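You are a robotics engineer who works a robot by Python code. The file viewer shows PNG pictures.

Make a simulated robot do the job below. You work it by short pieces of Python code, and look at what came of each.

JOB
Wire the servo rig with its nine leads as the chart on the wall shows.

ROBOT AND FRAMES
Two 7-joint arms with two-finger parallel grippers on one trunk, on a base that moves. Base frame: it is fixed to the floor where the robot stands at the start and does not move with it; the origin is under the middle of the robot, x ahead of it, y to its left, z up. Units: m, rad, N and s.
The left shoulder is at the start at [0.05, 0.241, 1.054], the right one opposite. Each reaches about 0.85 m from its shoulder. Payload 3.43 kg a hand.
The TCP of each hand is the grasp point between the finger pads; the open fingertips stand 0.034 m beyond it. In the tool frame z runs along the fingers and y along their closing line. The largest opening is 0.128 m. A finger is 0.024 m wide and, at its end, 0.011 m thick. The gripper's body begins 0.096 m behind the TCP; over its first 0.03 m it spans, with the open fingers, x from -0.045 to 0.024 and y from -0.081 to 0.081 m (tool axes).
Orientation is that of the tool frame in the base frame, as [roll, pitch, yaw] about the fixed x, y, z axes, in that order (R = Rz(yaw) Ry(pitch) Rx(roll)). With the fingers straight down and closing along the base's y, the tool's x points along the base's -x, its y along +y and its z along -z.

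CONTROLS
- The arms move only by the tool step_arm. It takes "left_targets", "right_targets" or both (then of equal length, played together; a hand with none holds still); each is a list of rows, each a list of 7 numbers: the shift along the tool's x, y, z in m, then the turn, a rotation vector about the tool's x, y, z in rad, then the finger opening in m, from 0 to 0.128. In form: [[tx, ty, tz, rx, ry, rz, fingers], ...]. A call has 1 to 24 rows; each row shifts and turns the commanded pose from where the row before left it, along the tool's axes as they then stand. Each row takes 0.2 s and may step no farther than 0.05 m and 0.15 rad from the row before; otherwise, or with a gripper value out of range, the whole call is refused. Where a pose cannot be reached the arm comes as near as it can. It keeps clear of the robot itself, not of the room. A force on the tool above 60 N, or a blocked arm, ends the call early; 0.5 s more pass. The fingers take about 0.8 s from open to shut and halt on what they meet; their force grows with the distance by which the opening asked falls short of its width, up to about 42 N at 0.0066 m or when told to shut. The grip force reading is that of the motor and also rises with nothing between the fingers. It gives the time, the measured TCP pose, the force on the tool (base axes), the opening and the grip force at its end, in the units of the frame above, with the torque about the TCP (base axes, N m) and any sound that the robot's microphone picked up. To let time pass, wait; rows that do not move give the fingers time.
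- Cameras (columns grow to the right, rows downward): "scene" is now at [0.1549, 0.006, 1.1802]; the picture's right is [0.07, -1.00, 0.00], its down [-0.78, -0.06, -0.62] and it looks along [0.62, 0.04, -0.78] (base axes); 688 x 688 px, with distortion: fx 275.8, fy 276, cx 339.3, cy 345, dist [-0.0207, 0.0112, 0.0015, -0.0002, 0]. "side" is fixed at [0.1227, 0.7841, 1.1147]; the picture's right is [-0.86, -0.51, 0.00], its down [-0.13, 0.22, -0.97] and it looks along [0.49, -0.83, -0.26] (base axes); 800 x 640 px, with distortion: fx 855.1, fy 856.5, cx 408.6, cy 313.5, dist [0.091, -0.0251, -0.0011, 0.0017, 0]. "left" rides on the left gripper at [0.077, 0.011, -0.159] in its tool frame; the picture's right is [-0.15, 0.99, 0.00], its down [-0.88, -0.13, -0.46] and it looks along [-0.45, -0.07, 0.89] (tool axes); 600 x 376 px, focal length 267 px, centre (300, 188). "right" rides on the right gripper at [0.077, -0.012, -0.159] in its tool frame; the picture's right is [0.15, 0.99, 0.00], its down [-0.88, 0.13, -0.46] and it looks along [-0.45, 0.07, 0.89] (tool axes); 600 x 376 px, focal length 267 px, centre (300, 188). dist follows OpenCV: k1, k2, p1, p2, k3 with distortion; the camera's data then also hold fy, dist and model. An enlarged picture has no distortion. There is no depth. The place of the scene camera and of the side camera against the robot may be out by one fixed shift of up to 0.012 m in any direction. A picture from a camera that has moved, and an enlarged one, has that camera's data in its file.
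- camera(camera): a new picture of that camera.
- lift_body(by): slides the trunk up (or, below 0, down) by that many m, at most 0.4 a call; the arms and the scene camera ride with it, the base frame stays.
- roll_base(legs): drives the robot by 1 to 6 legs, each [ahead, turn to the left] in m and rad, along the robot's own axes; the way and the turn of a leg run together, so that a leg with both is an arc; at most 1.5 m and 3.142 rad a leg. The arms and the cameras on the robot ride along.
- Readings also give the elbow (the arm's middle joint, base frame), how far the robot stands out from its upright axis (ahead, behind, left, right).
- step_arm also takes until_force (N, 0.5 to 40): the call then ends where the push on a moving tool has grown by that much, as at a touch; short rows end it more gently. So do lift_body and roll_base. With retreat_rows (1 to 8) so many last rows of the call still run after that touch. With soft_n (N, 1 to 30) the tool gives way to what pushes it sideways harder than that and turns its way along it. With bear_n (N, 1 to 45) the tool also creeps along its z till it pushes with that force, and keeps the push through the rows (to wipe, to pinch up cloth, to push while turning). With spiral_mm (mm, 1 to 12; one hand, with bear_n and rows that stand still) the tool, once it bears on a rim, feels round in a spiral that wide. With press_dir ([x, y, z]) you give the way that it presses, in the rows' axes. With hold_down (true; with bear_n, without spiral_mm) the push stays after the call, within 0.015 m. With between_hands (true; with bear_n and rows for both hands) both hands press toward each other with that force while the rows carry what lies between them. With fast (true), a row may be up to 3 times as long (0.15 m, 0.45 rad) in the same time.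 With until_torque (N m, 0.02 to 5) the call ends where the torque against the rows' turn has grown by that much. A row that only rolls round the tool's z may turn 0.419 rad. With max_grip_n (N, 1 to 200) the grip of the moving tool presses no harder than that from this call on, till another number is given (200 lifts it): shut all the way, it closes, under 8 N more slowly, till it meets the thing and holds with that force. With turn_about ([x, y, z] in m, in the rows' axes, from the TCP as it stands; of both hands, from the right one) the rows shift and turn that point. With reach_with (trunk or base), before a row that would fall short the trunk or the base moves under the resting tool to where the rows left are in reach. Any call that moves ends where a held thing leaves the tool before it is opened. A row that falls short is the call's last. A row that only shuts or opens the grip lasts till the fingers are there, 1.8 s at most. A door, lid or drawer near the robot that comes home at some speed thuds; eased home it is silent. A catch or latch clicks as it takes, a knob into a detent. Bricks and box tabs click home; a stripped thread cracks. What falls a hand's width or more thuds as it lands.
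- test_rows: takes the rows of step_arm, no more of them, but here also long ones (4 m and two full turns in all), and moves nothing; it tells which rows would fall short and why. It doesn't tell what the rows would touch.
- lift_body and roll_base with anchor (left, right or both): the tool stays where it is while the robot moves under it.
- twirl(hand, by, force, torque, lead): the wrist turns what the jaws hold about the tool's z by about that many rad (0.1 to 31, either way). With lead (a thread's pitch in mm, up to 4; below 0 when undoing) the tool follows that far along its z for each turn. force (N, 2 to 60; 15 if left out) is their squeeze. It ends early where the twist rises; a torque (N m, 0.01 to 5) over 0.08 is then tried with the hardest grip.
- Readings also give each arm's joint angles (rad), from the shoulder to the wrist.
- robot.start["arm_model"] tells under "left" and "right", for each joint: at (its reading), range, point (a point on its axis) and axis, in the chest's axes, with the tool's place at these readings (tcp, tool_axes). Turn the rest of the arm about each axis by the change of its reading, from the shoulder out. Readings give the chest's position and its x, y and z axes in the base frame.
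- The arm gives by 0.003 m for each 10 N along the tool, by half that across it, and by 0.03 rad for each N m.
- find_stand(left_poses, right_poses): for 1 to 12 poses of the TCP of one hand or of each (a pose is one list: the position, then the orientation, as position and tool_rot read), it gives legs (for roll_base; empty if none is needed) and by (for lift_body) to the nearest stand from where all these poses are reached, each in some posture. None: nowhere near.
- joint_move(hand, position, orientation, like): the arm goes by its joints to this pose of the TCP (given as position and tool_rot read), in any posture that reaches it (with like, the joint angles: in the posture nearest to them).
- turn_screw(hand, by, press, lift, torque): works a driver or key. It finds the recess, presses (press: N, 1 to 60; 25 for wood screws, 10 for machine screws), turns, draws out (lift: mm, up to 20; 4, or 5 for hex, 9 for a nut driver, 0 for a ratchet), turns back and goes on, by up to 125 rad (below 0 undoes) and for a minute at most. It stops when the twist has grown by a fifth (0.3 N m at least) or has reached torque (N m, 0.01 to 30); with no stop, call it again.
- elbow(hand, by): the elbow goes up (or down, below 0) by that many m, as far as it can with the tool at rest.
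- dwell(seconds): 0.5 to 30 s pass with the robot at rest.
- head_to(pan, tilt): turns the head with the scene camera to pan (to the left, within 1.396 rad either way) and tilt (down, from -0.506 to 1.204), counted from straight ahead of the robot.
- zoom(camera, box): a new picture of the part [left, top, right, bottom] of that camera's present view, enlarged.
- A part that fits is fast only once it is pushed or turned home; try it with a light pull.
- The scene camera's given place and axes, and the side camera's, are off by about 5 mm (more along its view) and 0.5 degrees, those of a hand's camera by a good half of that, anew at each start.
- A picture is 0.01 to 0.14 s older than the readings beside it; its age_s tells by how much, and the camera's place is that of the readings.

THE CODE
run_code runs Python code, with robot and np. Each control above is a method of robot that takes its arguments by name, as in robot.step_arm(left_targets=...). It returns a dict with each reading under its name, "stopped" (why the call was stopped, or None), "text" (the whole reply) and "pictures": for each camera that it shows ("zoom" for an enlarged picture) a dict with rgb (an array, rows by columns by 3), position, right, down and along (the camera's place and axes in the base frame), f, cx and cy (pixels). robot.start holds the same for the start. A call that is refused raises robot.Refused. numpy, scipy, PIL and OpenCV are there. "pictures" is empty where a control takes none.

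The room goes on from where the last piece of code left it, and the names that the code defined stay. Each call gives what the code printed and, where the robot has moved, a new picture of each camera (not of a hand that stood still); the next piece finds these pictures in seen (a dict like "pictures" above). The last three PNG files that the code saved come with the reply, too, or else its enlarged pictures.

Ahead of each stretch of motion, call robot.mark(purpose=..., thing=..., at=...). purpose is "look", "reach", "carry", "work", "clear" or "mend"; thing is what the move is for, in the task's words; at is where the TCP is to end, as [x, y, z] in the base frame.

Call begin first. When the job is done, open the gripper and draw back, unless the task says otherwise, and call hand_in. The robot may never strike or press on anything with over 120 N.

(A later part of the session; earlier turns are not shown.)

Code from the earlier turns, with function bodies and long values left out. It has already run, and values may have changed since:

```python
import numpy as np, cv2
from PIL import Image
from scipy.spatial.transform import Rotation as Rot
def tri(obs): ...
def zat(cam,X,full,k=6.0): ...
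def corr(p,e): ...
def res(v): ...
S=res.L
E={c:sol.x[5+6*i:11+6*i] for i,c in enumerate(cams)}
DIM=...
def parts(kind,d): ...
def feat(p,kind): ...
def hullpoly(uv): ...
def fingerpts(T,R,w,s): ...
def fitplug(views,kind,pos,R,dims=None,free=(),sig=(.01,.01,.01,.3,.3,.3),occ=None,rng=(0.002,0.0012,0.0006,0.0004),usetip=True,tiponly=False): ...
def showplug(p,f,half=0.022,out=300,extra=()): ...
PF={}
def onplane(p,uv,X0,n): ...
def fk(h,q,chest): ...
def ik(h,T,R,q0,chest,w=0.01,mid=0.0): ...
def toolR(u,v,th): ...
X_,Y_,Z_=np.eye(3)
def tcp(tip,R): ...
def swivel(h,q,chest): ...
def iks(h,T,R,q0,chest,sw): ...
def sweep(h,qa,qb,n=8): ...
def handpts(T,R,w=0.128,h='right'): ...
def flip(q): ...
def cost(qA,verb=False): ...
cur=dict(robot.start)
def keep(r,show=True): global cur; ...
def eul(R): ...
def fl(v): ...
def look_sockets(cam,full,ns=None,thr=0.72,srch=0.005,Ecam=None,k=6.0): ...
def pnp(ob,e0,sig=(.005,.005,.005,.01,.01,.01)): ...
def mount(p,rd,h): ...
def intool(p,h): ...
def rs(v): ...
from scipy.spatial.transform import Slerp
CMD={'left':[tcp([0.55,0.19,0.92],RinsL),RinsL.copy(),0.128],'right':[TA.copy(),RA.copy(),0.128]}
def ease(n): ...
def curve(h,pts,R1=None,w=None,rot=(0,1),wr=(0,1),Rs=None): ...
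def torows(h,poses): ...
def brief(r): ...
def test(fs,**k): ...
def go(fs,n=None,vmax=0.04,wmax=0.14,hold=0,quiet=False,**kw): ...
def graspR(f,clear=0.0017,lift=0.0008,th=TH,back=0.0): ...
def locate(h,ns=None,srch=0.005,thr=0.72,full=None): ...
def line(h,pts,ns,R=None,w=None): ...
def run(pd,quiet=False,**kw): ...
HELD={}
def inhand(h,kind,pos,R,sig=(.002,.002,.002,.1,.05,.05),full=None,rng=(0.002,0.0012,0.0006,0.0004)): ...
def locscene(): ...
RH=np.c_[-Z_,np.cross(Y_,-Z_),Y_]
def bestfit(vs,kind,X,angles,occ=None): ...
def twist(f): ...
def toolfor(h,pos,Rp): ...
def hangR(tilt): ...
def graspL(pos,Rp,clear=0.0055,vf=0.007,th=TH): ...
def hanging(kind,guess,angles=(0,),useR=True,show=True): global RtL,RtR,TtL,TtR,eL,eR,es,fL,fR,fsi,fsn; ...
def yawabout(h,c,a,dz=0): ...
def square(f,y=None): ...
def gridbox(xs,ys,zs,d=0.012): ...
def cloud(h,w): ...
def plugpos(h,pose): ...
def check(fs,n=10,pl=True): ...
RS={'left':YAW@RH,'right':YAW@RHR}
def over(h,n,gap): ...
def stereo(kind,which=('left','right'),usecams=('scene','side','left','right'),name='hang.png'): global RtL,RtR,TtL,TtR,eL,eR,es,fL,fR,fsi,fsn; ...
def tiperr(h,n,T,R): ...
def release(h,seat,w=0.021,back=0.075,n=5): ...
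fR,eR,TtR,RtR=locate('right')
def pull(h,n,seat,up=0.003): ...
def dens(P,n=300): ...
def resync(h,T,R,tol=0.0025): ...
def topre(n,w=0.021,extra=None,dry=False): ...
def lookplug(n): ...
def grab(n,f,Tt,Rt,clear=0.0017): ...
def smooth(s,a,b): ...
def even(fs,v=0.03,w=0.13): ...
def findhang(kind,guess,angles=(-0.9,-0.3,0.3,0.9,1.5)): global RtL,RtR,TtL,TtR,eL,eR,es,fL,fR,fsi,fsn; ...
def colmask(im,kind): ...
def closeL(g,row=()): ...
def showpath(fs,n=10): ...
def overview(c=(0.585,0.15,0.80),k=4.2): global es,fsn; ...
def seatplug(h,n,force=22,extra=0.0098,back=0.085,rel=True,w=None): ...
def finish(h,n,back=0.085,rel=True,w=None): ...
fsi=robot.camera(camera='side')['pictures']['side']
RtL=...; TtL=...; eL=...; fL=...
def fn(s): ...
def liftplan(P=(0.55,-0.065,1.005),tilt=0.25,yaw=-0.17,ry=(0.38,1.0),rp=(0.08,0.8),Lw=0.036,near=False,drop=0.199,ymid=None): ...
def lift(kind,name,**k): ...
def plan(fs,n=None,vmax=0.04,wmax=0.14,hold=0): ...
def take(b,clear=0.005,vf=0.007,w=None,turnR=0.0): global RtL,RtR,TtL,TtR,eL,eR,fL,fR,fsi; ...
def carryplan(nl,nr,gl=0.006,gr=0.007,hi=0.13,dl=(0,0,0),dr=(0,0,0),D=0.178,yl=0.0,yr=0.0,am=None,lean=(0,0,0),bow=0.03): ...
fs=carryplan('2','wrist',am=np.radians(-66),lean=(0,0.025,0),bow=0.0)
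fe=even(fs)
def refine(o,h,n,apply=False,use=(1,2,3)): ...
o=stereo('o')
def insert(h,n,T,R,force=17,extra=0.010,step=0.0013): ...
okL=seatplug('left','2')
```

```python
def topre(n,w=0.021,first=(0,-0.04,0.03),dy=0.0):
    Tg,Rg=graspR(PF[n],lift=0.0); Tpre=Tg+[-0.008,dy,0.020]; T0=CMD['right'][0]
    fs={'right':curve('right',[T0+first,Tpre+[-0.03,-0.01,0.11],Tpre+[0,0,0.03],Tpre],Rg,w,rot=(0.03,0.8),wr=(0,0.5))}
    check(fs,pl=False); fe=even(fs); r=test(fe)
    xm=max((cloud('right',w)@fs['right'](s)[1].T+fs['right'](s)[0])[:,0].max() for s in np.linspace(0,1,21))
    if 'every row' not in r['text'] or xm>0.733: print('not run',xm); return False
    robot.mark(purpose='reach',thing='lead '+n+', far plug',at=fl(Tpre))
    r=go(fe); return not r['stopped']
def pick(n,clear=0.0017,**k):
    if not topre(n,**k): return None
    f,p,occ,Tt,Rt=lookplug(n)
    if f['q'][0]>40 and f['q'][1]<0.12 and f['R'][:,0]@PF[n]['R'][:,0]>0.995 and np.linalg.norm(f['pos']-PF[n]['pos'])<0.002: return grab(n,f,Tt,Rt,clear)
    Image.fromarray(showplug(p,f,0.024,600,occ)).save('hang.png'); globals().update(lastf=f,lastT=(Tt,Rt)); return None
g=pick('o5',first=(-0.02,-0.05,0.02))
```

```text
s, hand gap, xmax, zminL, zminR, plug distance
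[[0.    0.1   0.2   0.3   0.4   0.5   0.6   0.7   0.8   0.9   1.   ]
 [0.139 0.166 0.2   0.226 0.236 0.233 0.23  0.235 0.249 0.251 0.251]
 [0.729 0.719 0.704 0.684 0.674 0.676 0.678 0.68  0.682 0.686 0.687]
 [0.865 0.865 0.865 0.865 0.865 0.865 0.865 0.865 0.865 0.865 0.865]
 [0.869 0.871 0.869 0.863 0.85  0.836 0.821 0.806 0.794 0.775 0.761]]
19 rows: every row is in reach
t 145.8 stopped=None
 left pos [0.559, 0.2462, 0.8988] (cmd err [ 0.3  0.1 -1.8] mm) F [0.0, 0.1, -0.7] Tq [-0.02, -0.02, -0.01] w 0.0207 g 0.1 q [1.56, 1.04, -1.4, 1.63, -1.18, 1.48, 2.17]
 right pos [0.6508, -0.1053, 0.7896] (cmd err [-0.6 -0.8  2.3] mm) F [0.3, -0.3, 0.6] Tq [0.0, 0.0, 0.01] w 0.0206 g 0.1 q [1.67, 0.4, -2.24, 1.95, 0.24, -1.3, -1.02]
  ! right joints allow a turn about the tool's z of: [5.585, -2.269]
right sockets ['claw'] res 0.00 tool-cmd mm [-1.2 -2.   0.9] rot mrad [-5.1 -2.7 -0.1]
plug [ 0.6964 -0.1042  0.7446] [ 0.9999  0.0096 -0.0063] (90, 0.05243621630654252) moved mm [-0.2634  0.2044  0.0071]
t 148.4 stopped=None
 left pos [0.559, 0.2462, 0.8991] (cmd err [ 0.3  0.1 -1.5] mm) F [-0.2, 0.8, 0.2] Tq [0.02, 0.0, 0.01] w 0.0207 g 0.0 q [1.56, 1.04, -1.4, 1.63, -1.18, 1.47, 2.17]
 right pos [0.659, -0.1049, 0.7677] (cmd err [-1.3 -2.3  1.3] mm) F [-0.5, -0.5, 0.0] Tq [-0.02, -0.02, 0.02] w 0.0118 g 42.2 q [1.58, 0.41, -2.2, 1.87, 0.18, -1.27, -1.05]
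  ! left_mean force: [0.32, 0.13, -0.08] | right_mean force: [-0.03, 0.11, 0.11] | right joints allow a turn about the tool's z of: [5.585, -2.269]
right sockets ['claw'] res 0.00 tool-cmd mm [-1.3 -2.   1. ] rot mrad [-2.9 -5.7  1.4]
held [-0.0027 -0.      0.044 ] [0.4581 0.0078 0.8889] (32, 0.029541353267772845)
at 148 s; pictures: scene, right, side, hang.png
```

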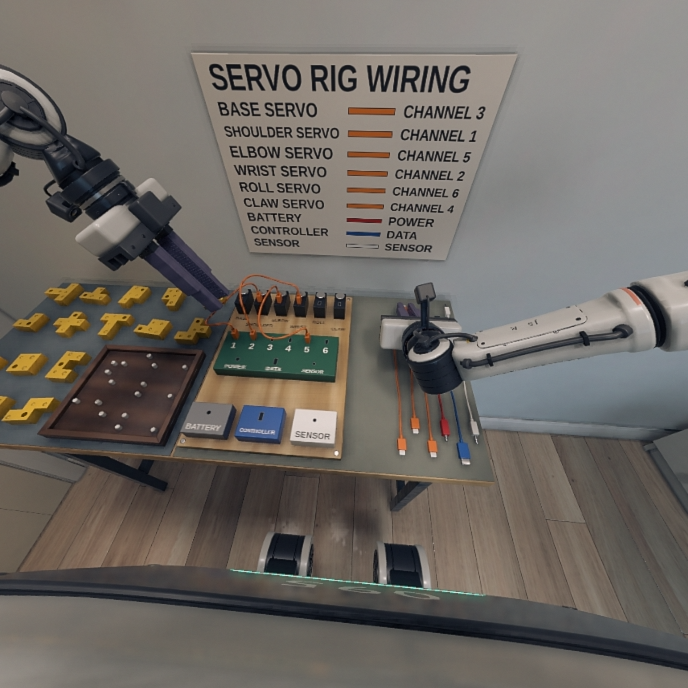

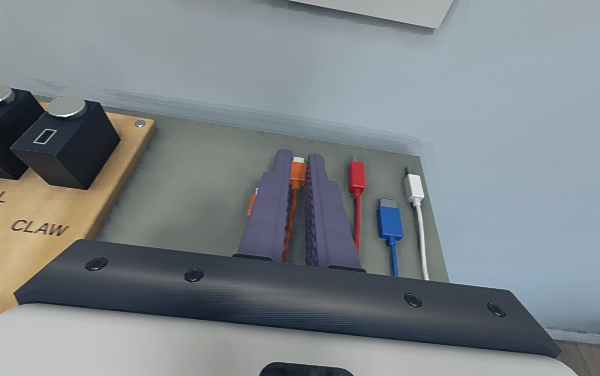

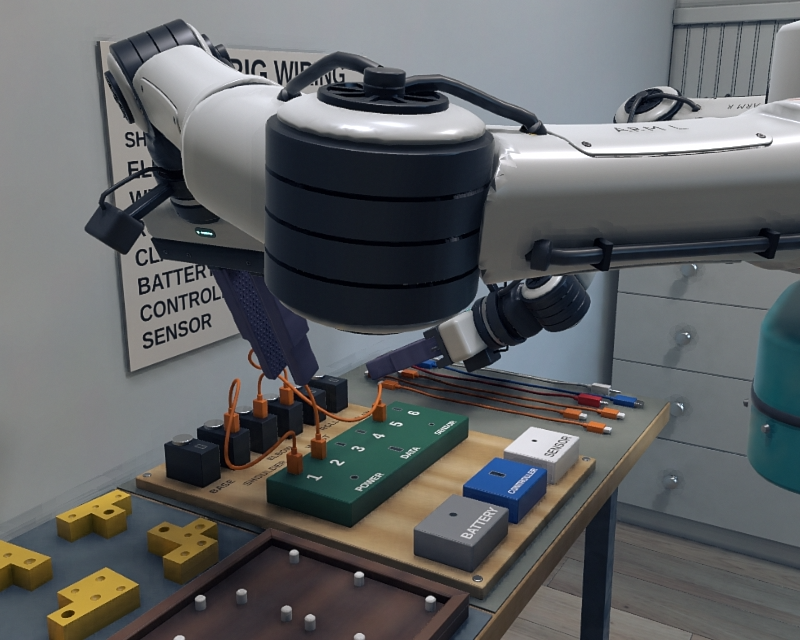

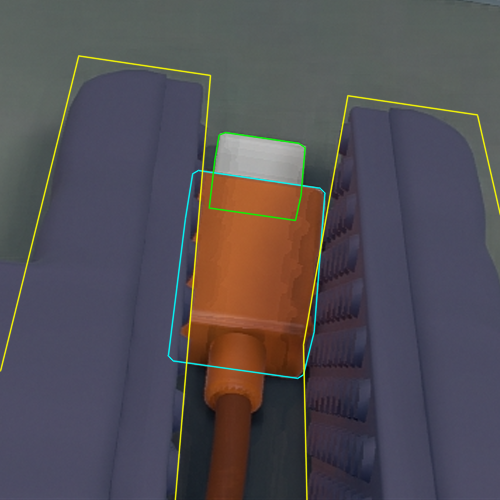

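```python
def liftplan(P=(0.55,-0.065,1.005),tilt=0.25,yaw=-0.17,ry=(0.38,1.0),rp=(0.08,0.8),Lw=0.036,near=False,drop=0.199,ymid=None,Lup=(-0.03,0,0.06),TWoff=(0,0.075,0.04)):
    T0,R0,_=CMD['right']; f=HELD['right']; Rp0=R0@f['R']; p0=T0+R0@f['pos']; P=np.array(P)
    y0=np.arctan2(Rp0[1,0],Rp0[0,0]); D=(Rot.from_euler('z',-y0).as_matrix()@Rp0); ym=p0[1]-0.02 if ymid is None else ymid
    B=np.array([p0,[p0[0]-0.012,p0[1],p0[2]+0.12],[P[0]-0.01,ym,P[2]-0.005],P])
    def fn(s):
        Q=B.copy()
        while len(Q)>1: Q=Q[:-1]*(1-s)+Q[1:]*s
        Rp=Rot.from_euler('z',y0*(1-smooth(s,0.04,0.4))+(-np.pi/2+yaw)*smooth(s,*ry)).as_matrix()@Rot.from_euler('y',(np.pi/2-tilt)*smooth(s,*rp)).as_matrix()@D
        R=Rp@f['R'].T; return Q[0]-R@f['pos'],R,0.0
    hang=P+[0,0.046,-drop]; TgL,RgL=graspL(hang,RH); TW=TgL+TWoff; L0=CMD['left'][0]
    cl=curve('left',[TW] if near else [L0+Lup,TW+[0,0.06,0.06],TW],RgL,Lw)
    return {'right':fn,'left':lambda s:cl(smooth(s,0.6 if near else 0.3,1))},hang
b=lift('o','fourth orange lead')
def autotake(b,**k):
    if b is None or b['q'][0]<150 or b['q'][1]>0.12: print('hanging fit unsure'); return None
    tw=twist(b); turn=0.0
    if tw>96: turn=np.radians(90-tw)
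    if tw<55: turn=np.radians(70-tw)
    return take(b,turnR=turn,**k)
f=autotake(b)
```

```text
s, hand gap, xmax, zminL, zminR, plug distance
[[0.    0.1   0.2   0.3   0.4   0.5   0.6   0.7   0.8   0.9   1.   ]
 [0.251 0.25  0.251 0.26  0.268 0.25  0.232 0.223 0.199 0.166 0.131]
 [0.696 0.689 0.678 0.663 0.646 0.666 0.686 0.678 0.654 0.628 0.624]
 [0.865 0.865 0.865 0.865 0.881 0.896 0.903 0.9   0.886 0.868 0.851]
 [0.74  0.776 0.815 0.853 0.89  0.924 0.955 0.977 0.994 1.006 1.011]]
max turn 0.13242669865384438
24 rows: every row is in reach
t 153.6 stopped=None
 left pos [0.5494, 0.0693, 0.8841] (cmd err [-0.6  0.9 -3.1] mm) F [0.3, 0.5, -0.4] Tq [-0.05, 0.01, -0.01] w 0.0359 g 0.0 q [1.56, 0.7, -1.44, 1.72, -1.3, 1.28, 2.57]
 right pos [0.5441, -0.0779, 1.0481] (cmd err [-3.7 -0.1  1. ] mm) F [-0.1, 0.0, -0.5] Tq [0.03, -0.03, -0.02] w 0.0118 g 42.1 q [2.24, 0.48, -1.82, 1.49, 2.24, -1.49, -0.43]
  ! left joints allow a turn about the tool's z of: [5.585, -1.047] | right joints allow a turn about the tool's z of: [3.84, -2.618]
left sockets ['roll', 'claw', '4', '6', 'sensor', 'ctl', 'sen'] res 0.05 tool-cmd mm [-0.3  0.5 -1.8] rot mrad [ 0.4 -0.4 -4. ]
right sockets ['roll', 'claw', '6', 'sensor', 'batt', 'ctl', 'sen'] res 0.03 tool-cmd mm [-2.8 -0.8  1.3] rot mrad [-4.9 -3.7  1.4]
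blob [ 0.5447 -0.0288  0.814 ] 3.960136294364929
hanging [ 0.5445 -0.0288  0.805 ] [-0.0348 -0.0466 -0.9983] twist 96.7 (323, 0.07749801008455946)
left sockets ['claw', '6', 'sen'] res 0.05 tool-cmd mm [-0.3 -0.  -3.1] rot mrad [ 5.7 -4.1 -6.4]
right sockets ['roll', 'claw', 'sensor', 'batt', 'ctl', 'sen'] res 0.02 tool-cmd mm [-2.2 -0.2  0.9] rot mrad [-6.6 -4.1  3.8]
in tool [0.0104 0.0023 0.0398] off mm [ 2.2364  2.2519 -1.9218] twist 91.0 (233, 0.0455822029160679)
left sockets ['claw', '6', 'sen'] res 0.06 tool-cmd mm [-0.8 -0.5 -2.7] rot mrad [ 5.1 -3.9 -6.5]
right sockets ['roll', 'claw', 'sensor', 'batt', 'ctl', 'sen'] res 0.02 tool-cmd mm [-2.2 -0.2  1. ] rot mrad [-6.6 -4.2  3.7]
in tool [0.0087 0.0004 0.0418] off mm [-1.9873 -1.9156  0.7047] twist 90.7 (222, 0.06039537183035382)
at 159 s; pictures: scene, right, left, side, hang.png
```

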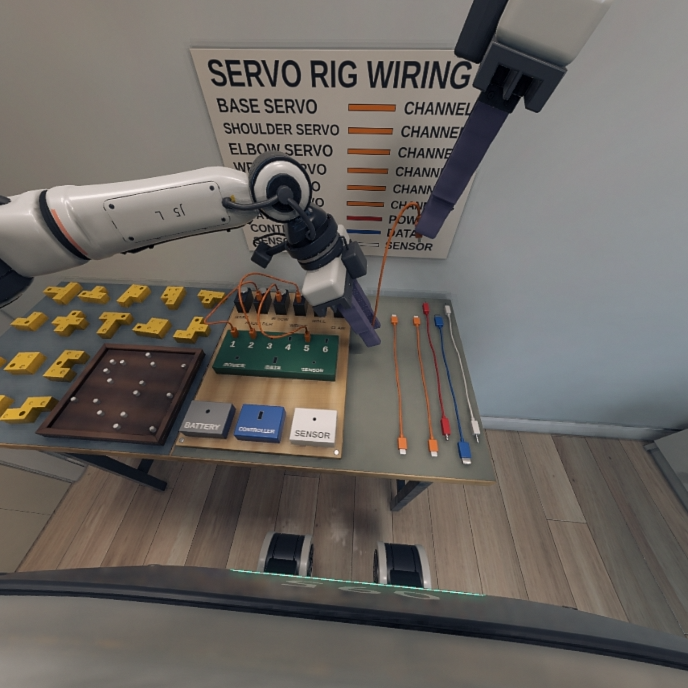

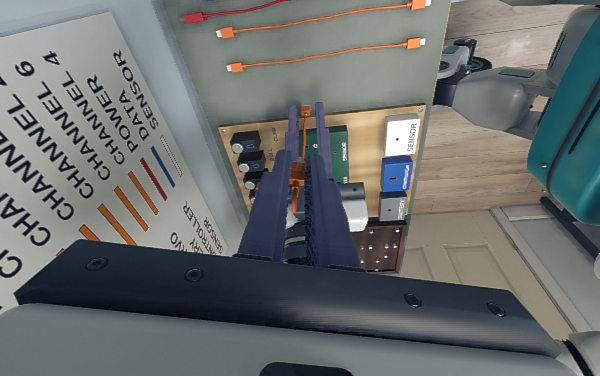

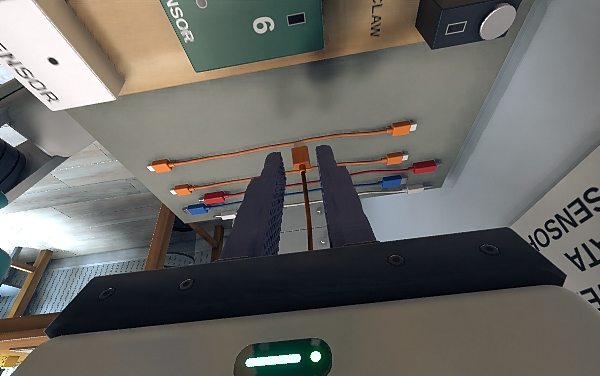

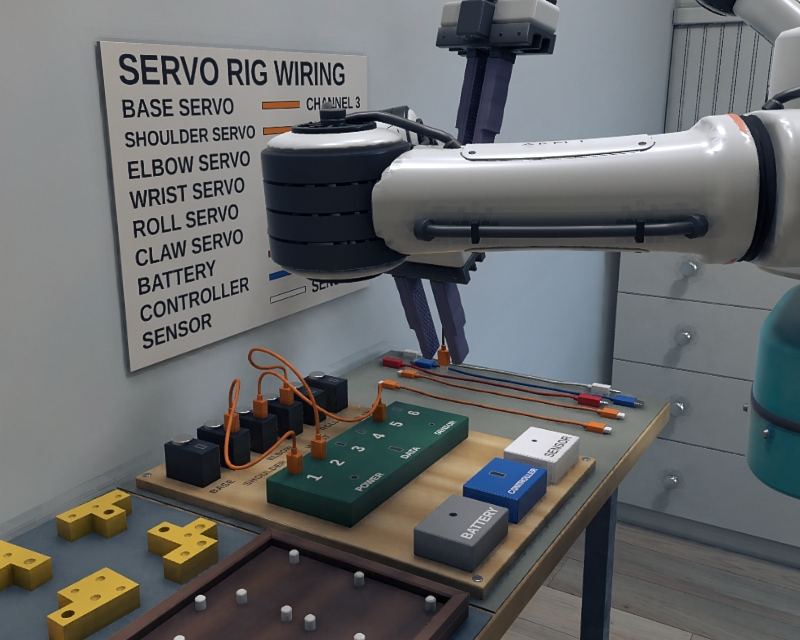

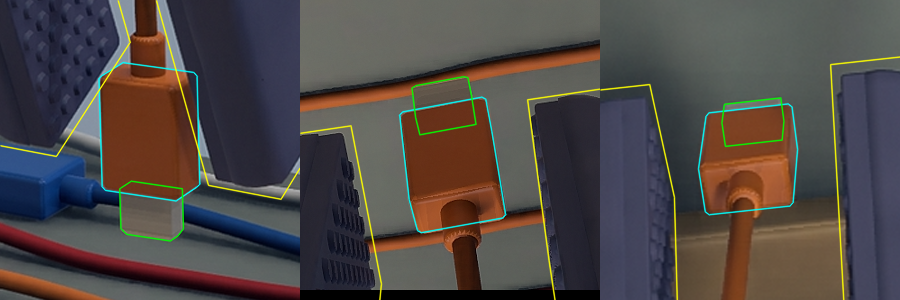

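```python
f=closeL(lastg)
def take(b,clear=0.005,vf=0.007,w=None,turnR=0.0):
    global fsi,fL,eL,TtL,RtL,fR,eR,TtR,RtR
    k=b['kind']; off=TtL-CMD['left'][0]+[0,0,-0.001]; w=w or DIM[k][1]+0.013
    a=np.radians(twist(b)-90)+turnR; Rp=Rot.from_euler('z',a).as_matrix()@RH
    TgL,RgL=graspL(b['pos'],Rp,clear=clear,vf=vf); want=RgL.T@(b['pos']-TgL)
    fs={'left':curve('left',[TgL-off+Rp[:,2]*0.05+[0,0,0.025],TgL-off+Rp[:,2]*0.025+[0,0,0.01],TgL-off],RgL,w,rot=(0,0.6),wr=(0.5,1))}
    if turnR:
        fy=yawabout('right',b['pos'],turnR); fs['right']=lambda s:fy(smooth(s,0,0.6))
    n=7+int(abs(turnR)*10)
    r=robot.test_rows(**{h+'_targets':v for h,v in plan(fs,n=n)[1].items()})
    if 'every row' not in r['text']: print(r['text']); return None
    robot.mark(purpose='reach',thing='hanging plug of the lead',at=fl(TgL))
    r=go(fs,n=n,quiet=True)
    for it in range(2):
        fsi=robot.camera(camera='side')['pictures']['side']; fL,eL,TtL,RtL=locate('left'); fR,eR,TtR,RtR=locate('right')
        vs=[corr(zat(c,b['pos'],corr(fu,e)),e) for c,fu,e in [('side',fsi,E['side']),('left',fL,eL),('right',fR,eR)]]
        occ=[fingerpts(TtL,RtL,cur['left_grip_width'],s) for s in(-1,1)]
        g=fitplug(vs,k,b['pos'],Rp,rng=(.004,.003,.002,.0012,.0006,.0004),sig=(.005,.005,.005,.3,.05,.05),occ=[occ]*3,usetip=k=='o')
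        pos=RtL.T@(g['pos']-TtL); d=pos-want
        print('in tool',pos,'off mm',d*1000,'twist %.1f'%twist(g),g['q'])
        row=[showplug(p,g,extra=occ) for p in vs]; Image.fromarray(np.hstack(row)).save('hang.png')
        globals()['lastg']=g
        if g['q'][0]<40 or g['q'][1]>0.13 or abs(twist(g)-90-np.degrees(a))>12: print('unsure'); return None
        dw=RtL@d
        if abs(dw[2])<0.0014 and abs(dw@Rp[:,2])<0.003 and abs(d[1])<0.003: break
        if it==1: return None
        run({'left':line('left',[CMD['left'][0]+dw],[2])},quiet=True); b=g
    return closeL(g,row)
def trace(pa,pb,A,B,n=14):
    A=dens(A,n); B=dens(B)
    for a in A:
        rs_=[tri([(pa,a),(pb,b_)]) for b_ in B]; er=np.array([x[1][0] for x in rs_])
        print([rs_[i][0].round(3).tolist() for i in range(len(B)) if er[i]<0.0008 and er[i]<=er[max(i-1,0)] and er[i]<=er[min(i+1,len(B)-1)]])
pa,pb=overview((0.6,0.2,0.81))
```

```text
t 159.8 stopped=None
 left pos [0.5474, -0.0125, 0.8444] (cmd err [ 0.4  1.6 -3.7] mm) F [-0.3, 0.4, 0.1] Tq [0.01, 0.03, 0.0] w 0.0119 g 42.5 q [1.52, 0.47, -1.51, 1.66, -1.42, 1.17, 2.71]
 right pos [0.5403, -0.0784, 1.0491] (cmd err [-1.7 -0.5  2. ] mm) F [-1.0, -0.8, 0.0] Tq [-0.02, -0.01, -0.01] w 0.0118 g 42.0 q [2.26, 0.49, -1.83, 1.54, 2.23, -1.46, -0.29]
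  ! left_mean force: [0.07, -0.32, -0.03] | right_mean force: [-0.13, -0.02, -0.04] | left joints allow a turn about the tool's z of: [5.585, -0.349]
held [ 0.009  -0.0002  0.0422] [ 0.4931 -0.0003  0.8699] (24, 0.06943555920111007)
at 160 s; pictures: scene, left, side, hang.png
```

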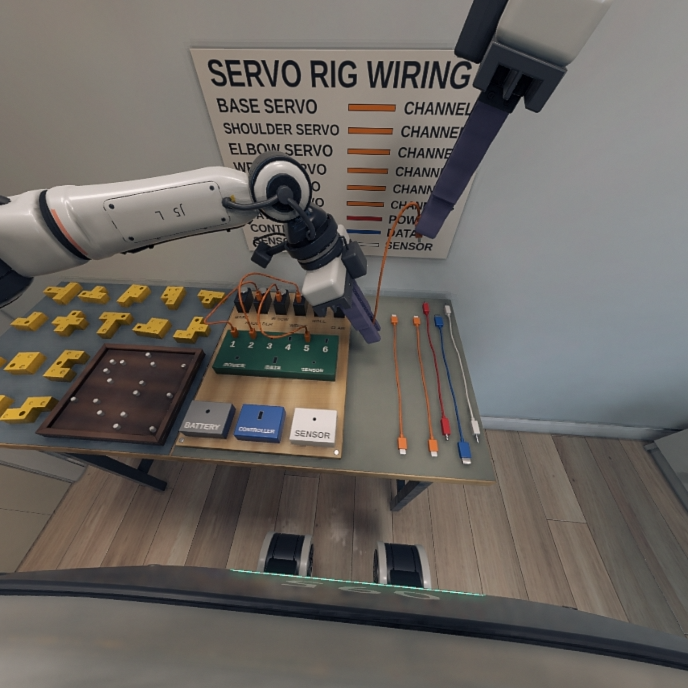

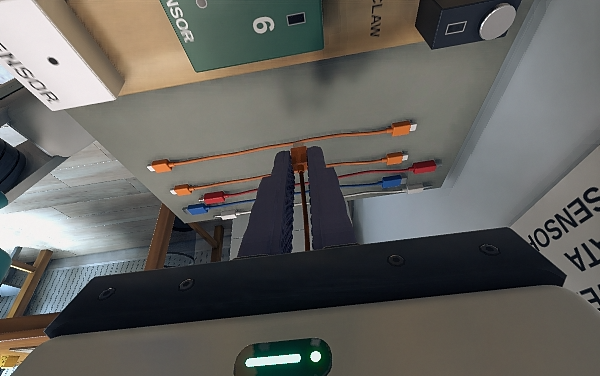

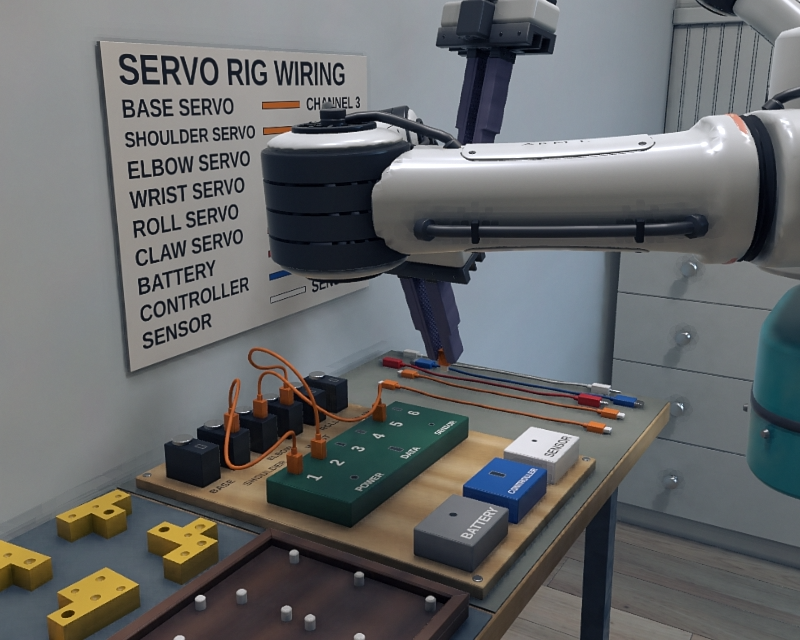

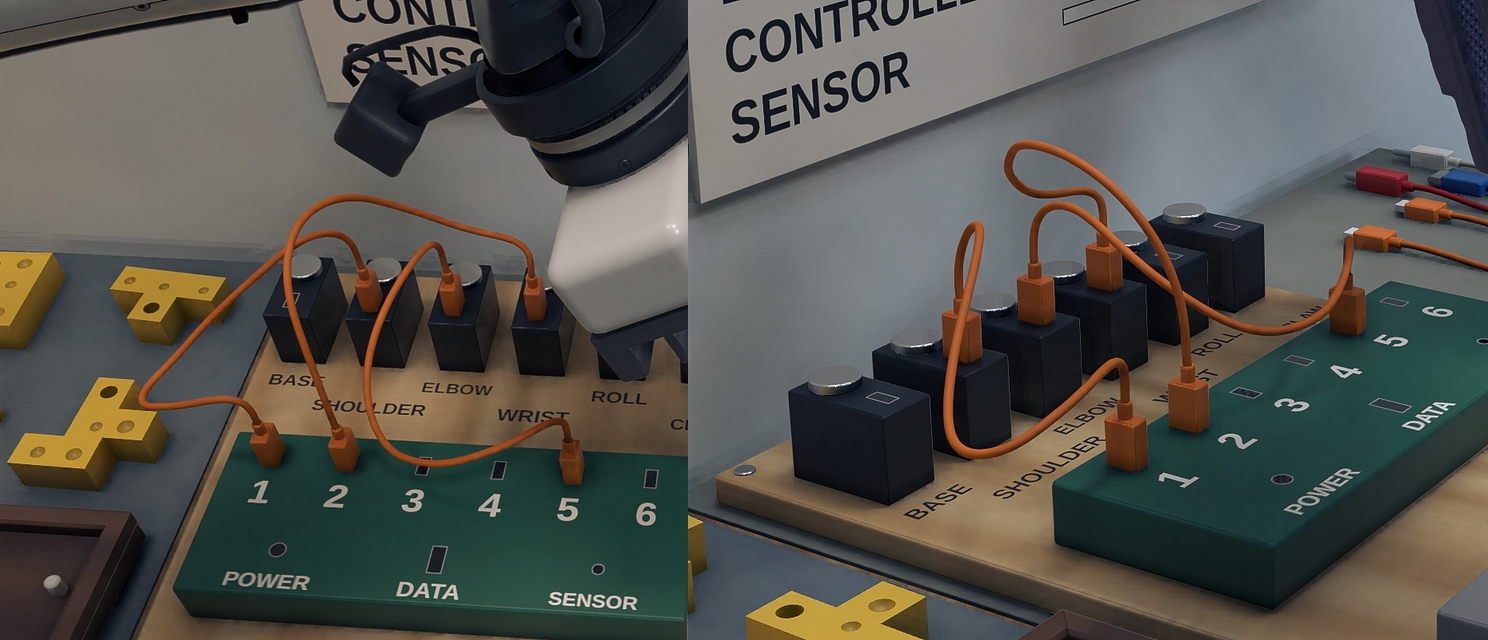

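```python
off=np.array([688,0])
print('S-1'); trace(pa,pb,[(363,270),(352,243),(325,234),(280,257),(225,302),(175,355),(146,397),(170,407),(225,400),(250,410),(257,422)],np.array([(959,298),(962,250),(975,224),(977,255),(962,320),(950,400),(955,443),(985,456),(1050,420),(1100,372),(1120,363),(1125,402)])-off,12)
print('W-2'); trace(pa,pb,[(531,278),(524,248),(490,232),(430,215),(360,198),(310,212),(288,260),(298,325),(320,385),(335,423)],np.array([(1104,232),(1100,200),(1075,191),(1030,192),(1009,170),(1020,146),(1070,160),(1130,205),(1175,275),(1188,368)])-off,12)
print('E-5'); trace(pa,pb,[(447,273),(440,247),(420,250),(385,300),(367,370),(378,432),(420,464),(480,455),(540,427),(563,424),(568,440)],np.array([(1035,262),(1037,222),(1062,206),(1110,232),(1170,285),(1230,322),(1285,329),(1330,302),(1350,243)])-off,14)
```

```text
S-1
[[0.653, 0.206, 0.81], [0.65, 0.205, 0.812]]
[[0.648, 0.208, 0.833], [0.643, 0.206, 0.837]]
[[0.635, 0.22, 0.842], [0.632, 0.218, 0.845]]
[[0.628, 0.236, 0.834], [0.621, 0.232, 0.84]]
[[0.612, 0.246, 0.832]]
[[0.606, 0.259, 0.822]]
[[0.598, 0.272, 0.811]]
[[0.585, 0.287, 0.802]]
[[0.569, 0.285, 0.8]]
[[0.567, 0.266, 0.8], [0.547, 0.25, 0.823]]
[[0.578, 0.254, 0.793], [0.557, 0.239, 0.817]]
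[[0.558, 0.231, 0.802]]
W-2
[[0.652, 0.123, 0.81], [0.64, 0.12, 0.821]]
[[0.657, 0.13, 0.828], [0.65, 0.128, 0.834]]
[[0.66, 0.15, 0.833], [0.646, 0.145, 0.845]]
[[0.657, 0.167, 0.842], [0.641, 0.161, 0.855]]
[[0.648, 0.182, 0.855], [0.637, 0.177, 0.864]]
[[0.632, 0.194, 0.868]]
[[0.623, 0.21, 0.865], [0.612, 0.204, 0.874]]
[[0.6, 0.212, 0.862], [0.591, 0.207, 0.87]]
[[0.582, 0.208, 0.853], [0.576, 0.204, 0.86]]
[[0.566, 0.2, 0.845]]
[[0.56, 0.196, 0.828]]
[[0.558, 0.195, 0.804]]
E-5
[[0.653, 0.164, 0.811], [0.63, 0.156, 0.83]]
[[0.645, 0.166, 0.832]]
[[0.641, 0.181, 0.824], [0.623, 0.173, 0.84]]
[[0.606, 0.177, 0.835]]
[[0.59, 0.18, 0.829]]
[[0.576, 0.181, 0.822]]
[[0.561, 0.179, 0.814]]
[[0.549, 0.171, 0.808]]
[[0.538, 0.157, 0.806], [0.523, 0.149, 0.825]]
[[0.535, 0.14, 0.809]]
[[0.55, 0.13, 0.797], [0.54, 0.126, 0.81]]
[[0.57, 0.122, 0.785], [0.544, 0.113, 0.816]]
[[0.586, 0.109, 0.778], [0.552, 0.099, 0.817]]
[[0.579, 0.097, 0.777], [0.559, 0.092, 0.801]]
at 160 s; pictures: none, as the robot has not moved
```

```python
def withtail(fs,tails,frac=0.86):
    out={}
    for h,f in fs.items():
        def g(s,f=f,t=[np.array(a,float) for a in tails[h]]):
            if s<=frac: return f(s/frac)
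            T,R,w=f(1.0); a=(s-frac)/(1-frac)
            return T-t[0]+(1-a)**2*t[0]+2*a*(1-a)*t[1],R,w
        out[h]=g
    return out
def carry2(nl,nr,tl,tr,**k):
    fs=carryplan(nl,nr,dl=tl[0],dr=tr[0],**k); return withtail(fs,{'left':tl,'right':tr})
fs=carry2('base','3',[(0.002,0.016,0.03),(0.001,0.006,0.010)],[(0.007,-0.014,0.03),(0.008,-0.013,0.004)],hi=0.125)
check(fs,n=14); showpath(fs,14); fe=even(fs); r=test(fe,vmax=0.03)
if 'every row' in r['text']:
    robot.mark(purpose='carry',thing='orange lead: base servo to channel 3',at=fl(fs['left'](1)[0]))
    r=go(fe,vmax=0.03)
    o=stereo('o'); gl=refine(o,'left','base'); gr=refine(o,'right','3')
```

```text
s, hand gap, xmax, zminL, zminR, plug distance
[[0.    0.071 0.143 0.214 0.286 0.357 0.429 0.5   0.571 0.643 0.714 0.786 0.857 0.929 1.   ]
 [0.069 0.083 0.099 0.12  0.143 0.153 0.148 0.145 0.139 0.13  0.121 0.114 0.111 0.101 0.088]
 [0.621 0.628 0.64  0.656 0.673 0.688 0.702 0.712 0.72  0.725 0.728 0.729 0.729 0.728 0.727]
 [0.812 0.843 0.867 0.887 0.902 0.912 0.918 0.919 0.915 0.904 0.888 0.865 0.837 0.819 0.806]
 [1.011 1.032 1.04  1.036 1.023 1.003 0.981 0.957 0.937 0.926 0.898 0.862 0.825 0.803 0.793]
 [0.202 0.198 0.193 0.186 0.181 0.178 0.178 0.178 0.174 0.167 0.158 0.151 0.148 0.138 0.129]]
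[[ 0.547  0.553  0.566  0.582  0.599  0.614  0.628  0.638  0.646  0.651  0.654  0.655  0.655  0.654  0.653]
 [-0.026 -0.014  0.011  0.046  0.086  0.127  0.166  0.2    0.227  0.247  0.259  0.264  0.265  0.256  0.249]
 [ 0.807  0.837  0.861  0.881  0.896  0.907  0.913  0.913  0.909  0.898  0.882  0.86   0.831  0.813  0.8  ]
 [ 0.546  0.549  0.555  0.56   0.563  0.562  0.558  0.554  0.553  0.554  0.558  0.563  0.565  0.564  0.558]
 [-0.065 -0.073 -0.072 -0.062 -0.042 -0.016  0.015  0.049  0.083  0.113  0.133  0.143  0.147  0.151  0.161]
 [ 1.005  1.026  1.035  1.031  1.019  1.     0.978  0.955  0.935  0.923  0.896  0.86   0.823  0.801  0.791]]
19 rows: every row is in reach
t 164.0 stopped=None
 left pos [0.6522, 0.2616, 0.8397] (cmd err [-0.8  0.  -1.6] mm) F [0.1, -0.4, -0.5] Tq [0.02, -0.02, 0.0] w 0.0119 g 42.4 q [1.46, 0.79, -1.4, 1.1, -1.2, 1.47, 1.86]
 right pos [0.5577, 0.1368, 0.8279] (cmd err [-0.7 -1.7 -1.1] mm) F [0.3, -1.0, 0.1] Tq [-0.01, -0.01, 0.0] w 0.0118 g 42.1 q [1.78, 0.04, -1.92, 1.32, 2.08, -0.86, -0.47]
  ! left joints allow a turn about the tool's z of: [4.887, -1.222] | right joints allow a turn about the tool's z of: [3.84, -2.618]
left sockets ['base', '3', '4', 'power', 'data', 'batt', 'ctl', 'sen'] res 0.11 tool-cmd mm [-1.  -0.2 -1.2] rot mrad [5.8 0.9 1.2]
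right sockets ['base', 'roll', '3', '6', 'data', 'sensor', 'batt', 'ctl'] res 0.11 tool-cmd mm [-1.7 -1.6 -0.2] rot mrad [ 1.2 -5.8 -2.4]
left tip-socket [-0.99  0.1   4.7 ] multi-view shift mm [-0.1  -0.57  0.71] axis [ 0.0085 -0.0468 -0.9989] (111, 0.05049692208257197)
right tip-socket [-1.39 -1.54  6.81] multi-view shift mm [ 0.08 -0.11 -0.19] axis [ 0.0033 -0.0018 -1.    ] (145, 0.056151622210559374)
at 164 s; pictures: scene, right, left, side, hang.png
```

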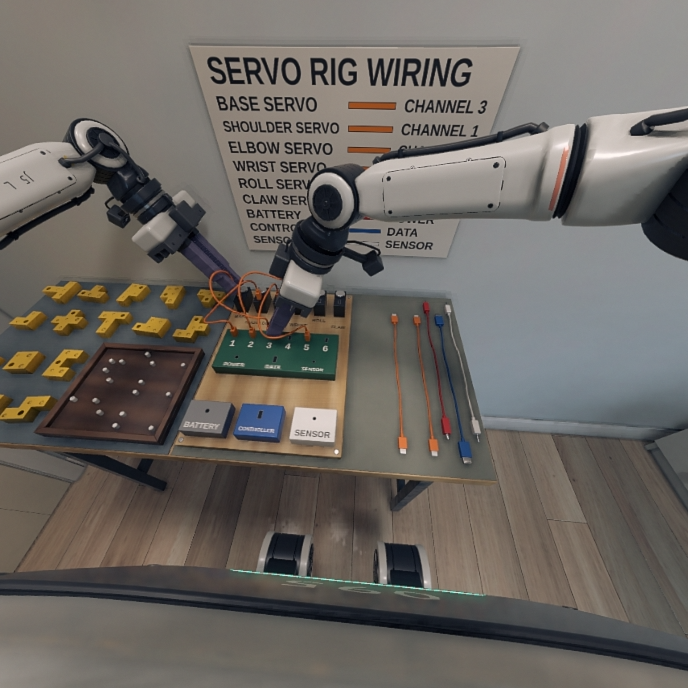

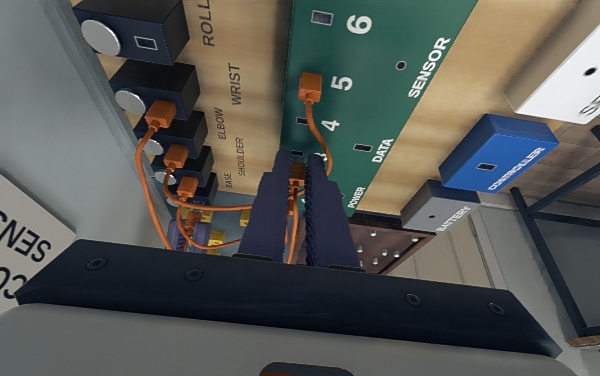

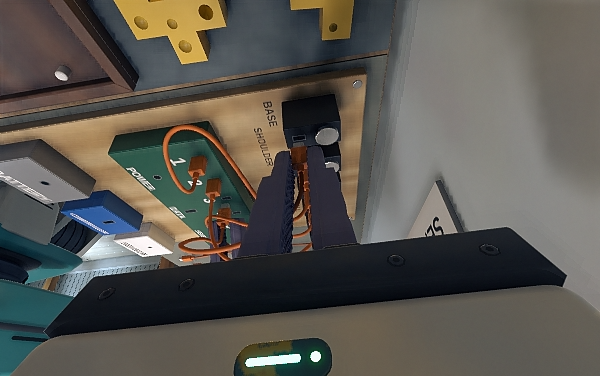

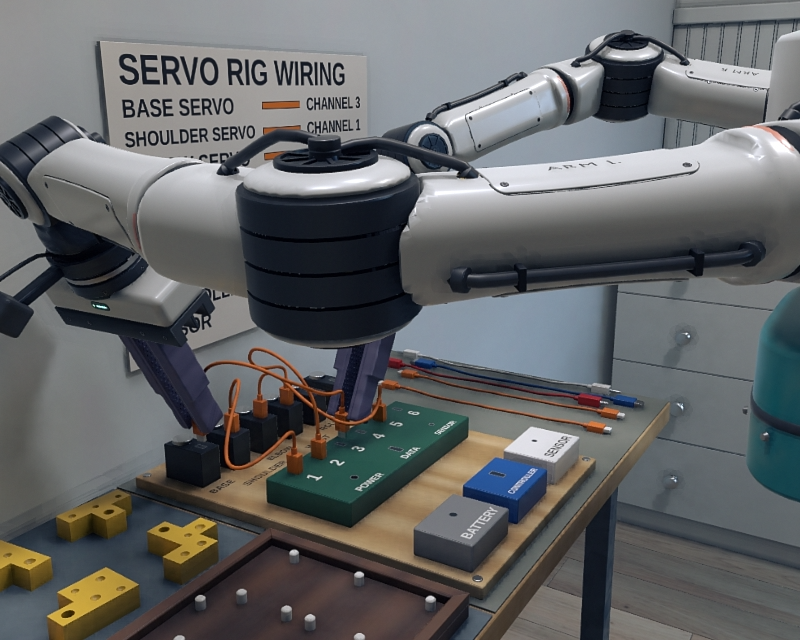

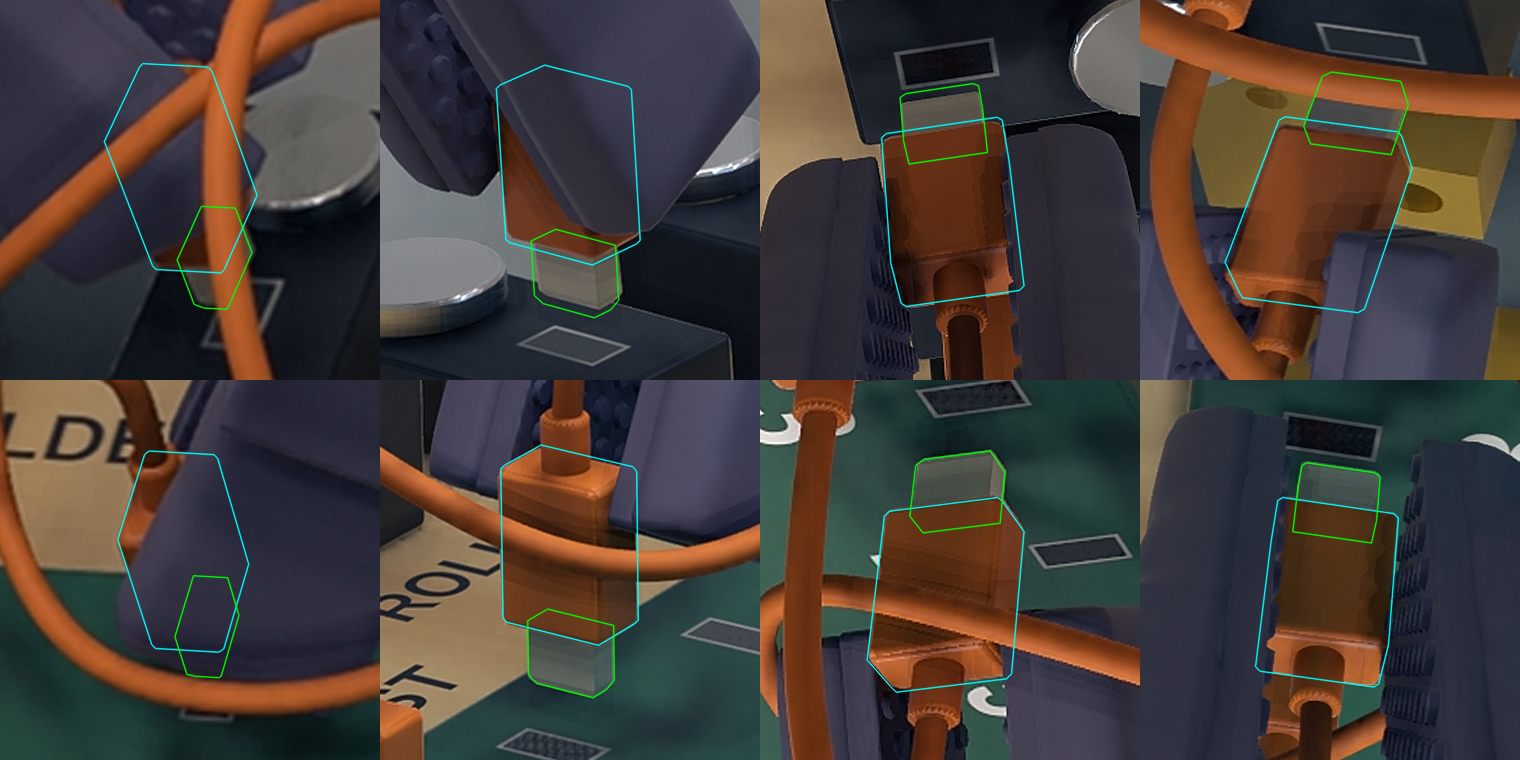

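```python
gl=refine(o,'left','base',apply=True); o=stereo('o',which=('left',)); gl=refine(o,'left','base',apply=True); print(HELD['left']['pos'],HELD['left']['R'][:,0])
o=stereo('o',which=('left',)); print(tiperr('left','base',TtL,RtL)*1000)
```

```text
left tip-socket [-0.99  0.1   4.7 ] multi-view shift mm [-0.1  -0.57  0.71] axis [ 0.0085 -0.0468 -0.9989] (111, 0.05049692208257197)
left sockets ['base', '3', '4', 'power', 'data', 'batt', 'ctl', 'sen'] res 0.10 tool-cmd mm [-1.  -0.2 -1.2] rot mrad [5.8 0.9 1.2]
right sockets ['base', 'roll', '3', '6', 'data', 'sensor', 'batt', 'ctl'] res 0.11 tool-cmd mm [-1.7 -1.6 -0.2] rot mrad [ 1.2 -5.8 -2.4]
left tip-socket [-1.16 -0.47  5.41] multi-view shift mm [ 0.06 -0.03 -0.01] axis [ 0.0067 -0.0575 -0.9983] (107, 0.05704731820107034)
[ 0.0086 -0.0004  0.0417] [0.437  0.     0.8994]
left sockets ['base', '3', '4', 'power', 'data', 'batt', 'ctl', 'sen'] res 0.10 tool-cmd mm [-1.  -0.2 -1.2] rot mrad [5.8 0.9 1.2]
right sockets ['base', 'roll', '3', '6', 'data', 'sensor', 'batt', 'ctl'] res 0.11 tool-cmd mm [-1.7 -1.6 -0.2] rot mrad [ 1.2 -5.8 -2.4]
[-1.1469 -0.4979  5.3985]
at 164 s; pictures: hang.png
```

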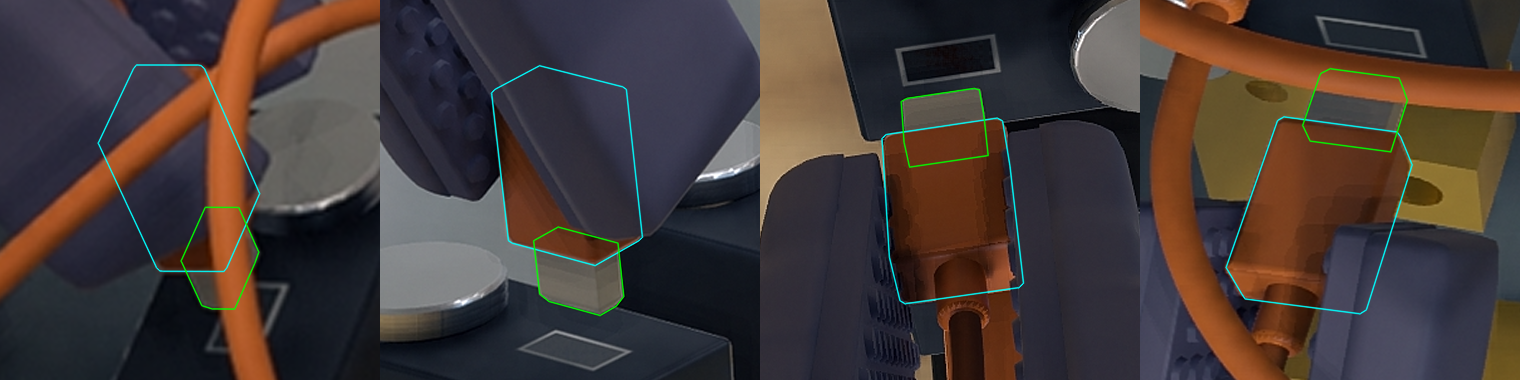

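```python
def closeL(g,row=()):
    T,R,_=CMD['left']; k=g['kind']
    r=run({'left':[(T,R,0.0),(T,R,0.0)]})
    f0=square(dict(g,pos=RtL.T@(g['pos']-TtL),R=RtL.T@g['R']),-0.0004)
    f,p,occ=inhand('left',k,f0['pos'],f0['R'],sig=(.0006,.0002,.0003,.005,.008,.005),rng=(.0008,.0005,.0004)); HELD['left']=square(f)
    print('held',f['pos'],f['R'][:,0],f['q'])
    Image.fromarray(np.hstack(list(row)+[showplug(p,HELD['left'],extra=occ)])).save('hang.png')
    return f
okL=seatplug('left','base',back=0.10)
if okL: okR=seatplug('right','3',back=0.09)
pa,pb=overview()
```

```text
left sockets ['base', '3', '4', 'power', 'data', 'batt', 'ctl', 'sen'] res 0.10 tool-cmd mm [-1.  -0.2 -1.2] rot mrad [5.8 0.9 1.2]
before [-1.1468 -0.4978  5.3986]
t 167.8 stopped=None
 left pos [0.6545, 0.2605, 0.8283] (cmd err [0.4 1.2 8.7] mm) F [-3.0, 2.4, 15.4] Tq [-0.05, 0.07, -0.04] w 0.0119 g 42.6 q [1.46, 0.77, -1.42, 1.11, -1.24, 1.45, 1.88]
 right pos [0.5577, 0.1364, 0.8297] (cmd err [-0.7 -2.1  0.7] mm) F [-0.4, 0.3, 0.3] Tq [0.01, -0.02, 0.03] w 0.0118 g 41.9 q [1.78, 0.04, -1.92, 1.32, 2.08, -0.86, -0.47]
  ! left joints allow a turn about the tool's z of: [4.887, -1.047] | heard: snap
left sockets ['3', '4', 'power', 'data', 'batt', 'ctl', 'sen'] res 0.08 tool-cmd mm [-0.9  0.2  8.2] rot mrad [-1.7 -4.3 -2.8]
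pressed [ 0.2239 -0.013  -7.481 ] snap True
t 169.1 stopped=None
 left pos [0.6548, 0.2601, 0.8285] (cmd err [ 0.7  0.8 -2.9] mm) F [-2.7, 1.3, -4.3] Tq [0.06, 0.12, -0.02] w 0.0119 g 42.1 q [1.47, 0.77, -1.43, 1.11, -1.25, 1.46, 1.89]
 right pos [0.5579, 0.137, 0.829] (cmd err [-0.5 -1.5  0. ] mm) F [0.4, 0.2, -0.2] Tq [0.0, 0.01, 0.01] w 0.0118 g 42.0 q [1.78, 0.04, -1.92, 1.32, 2.08, -0.86, -0.47]
  ! left_mean force: [-1.88, 1.29, -3.13] | right_mean force: [0.37, -0.06, 0.17] | left joints allow a turn about the tool's z of: [4.887, -1.047]
left sockets ['3', '4', 'power', 'data', 'batt', 'ctl', 'sen'] res 0.06 tool-cmd mm [-0.6 -0.3 -3.4] rot mrad [ 9.   3.  -1.3]
after pull tip-socket [ 0.1955  0.0371 -7.3849]
right sockets ['roll', '3', '6', 'data', 'sensor', 'batt', 'ctl'] res 0.14 tool-cmd mm [-1.8 -1.6  0. ] rot mrad [ 1.6 -5.8 -1.9]
before [-1.5417 -1.5078  7.0653]
t 175.0 stopped=None
 left pos [0.6521, 0.3022, 0.9252] (cmd err [-1.9 -1.4 -0.4] mm) F [-0.7, 0.2, 0.1] Tq [-0.02, -0.04, 0.02] w 0.0208 g 0.1 q [1.64, 0.78, -1.38, 0.99, -1.22, 1.68, 1.84]
 right pos [0.5597, 0.1387, 0.8146] (cmd err [-0.3 -1.3  9.7] mm) F [-3.4, -5.3, 16.6] Tq [0.19, 0.14, 0.06] w 0.0118 g 41.8 q [1.74, 0.04, -1.92, 1.3, 2.07, -0.85, -0.49]
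  ! right joints allow a turn about the tool's z of: [3.84, -2.618] | heard: snap
right sockets ['roll', '6', 'data', 'sensor', 'batt', 'ctl'] res 0.11 tool-cmd mm [-1.5 -1.8  9.5] rot mrad [ 9.7 -0.6 -1.7]
pressed [ 0.126   0.1311 -7.3045] snap True
t 176.3 stopped=None
 left pos [0.6537, 0.3009, 0.9238] (cmd err [-0.3 -2.7 -1.8] mm) F [0.0, 0.4, -0.2] Tq [0.01, 0.0, -0.04] w 0.0208 g 0.1 q [1.64, 0.78, -1.38, 0.99, -1.22, 1.68, 1.84]
 right pos [0.5587, 0.1377, 0.8148] (cmd err [-1.3 -2.3 -1.9] mm) F [-0.3, 0.4, -3.4] Tq [-0.02, -0.04, -0.02] w 0.0118 g 42.4 q [1.75, 0.03, -1.92, 1.3, 2.06, -0.87, -0.48]
  ! left_mean force: [0.16, 0.14, 0.35] | right_mean force: [0.34, 1.46, -2.94] | right joints allow a turn about the tool's z of: [3.84, -2.618]
right sockets ['roll', '4', '6', 'data', 'sensor', 'batt', 'ctl'] res 0.13 tool-cmd mm [-1.4 -1.2 -1.8] rot mrad [-7.   0.9 -1.8]
after pull tip-socket [ 0.103   0.0288 -7.1968]
at 178 s; pictures: scene, right, left, side, hang.png
```

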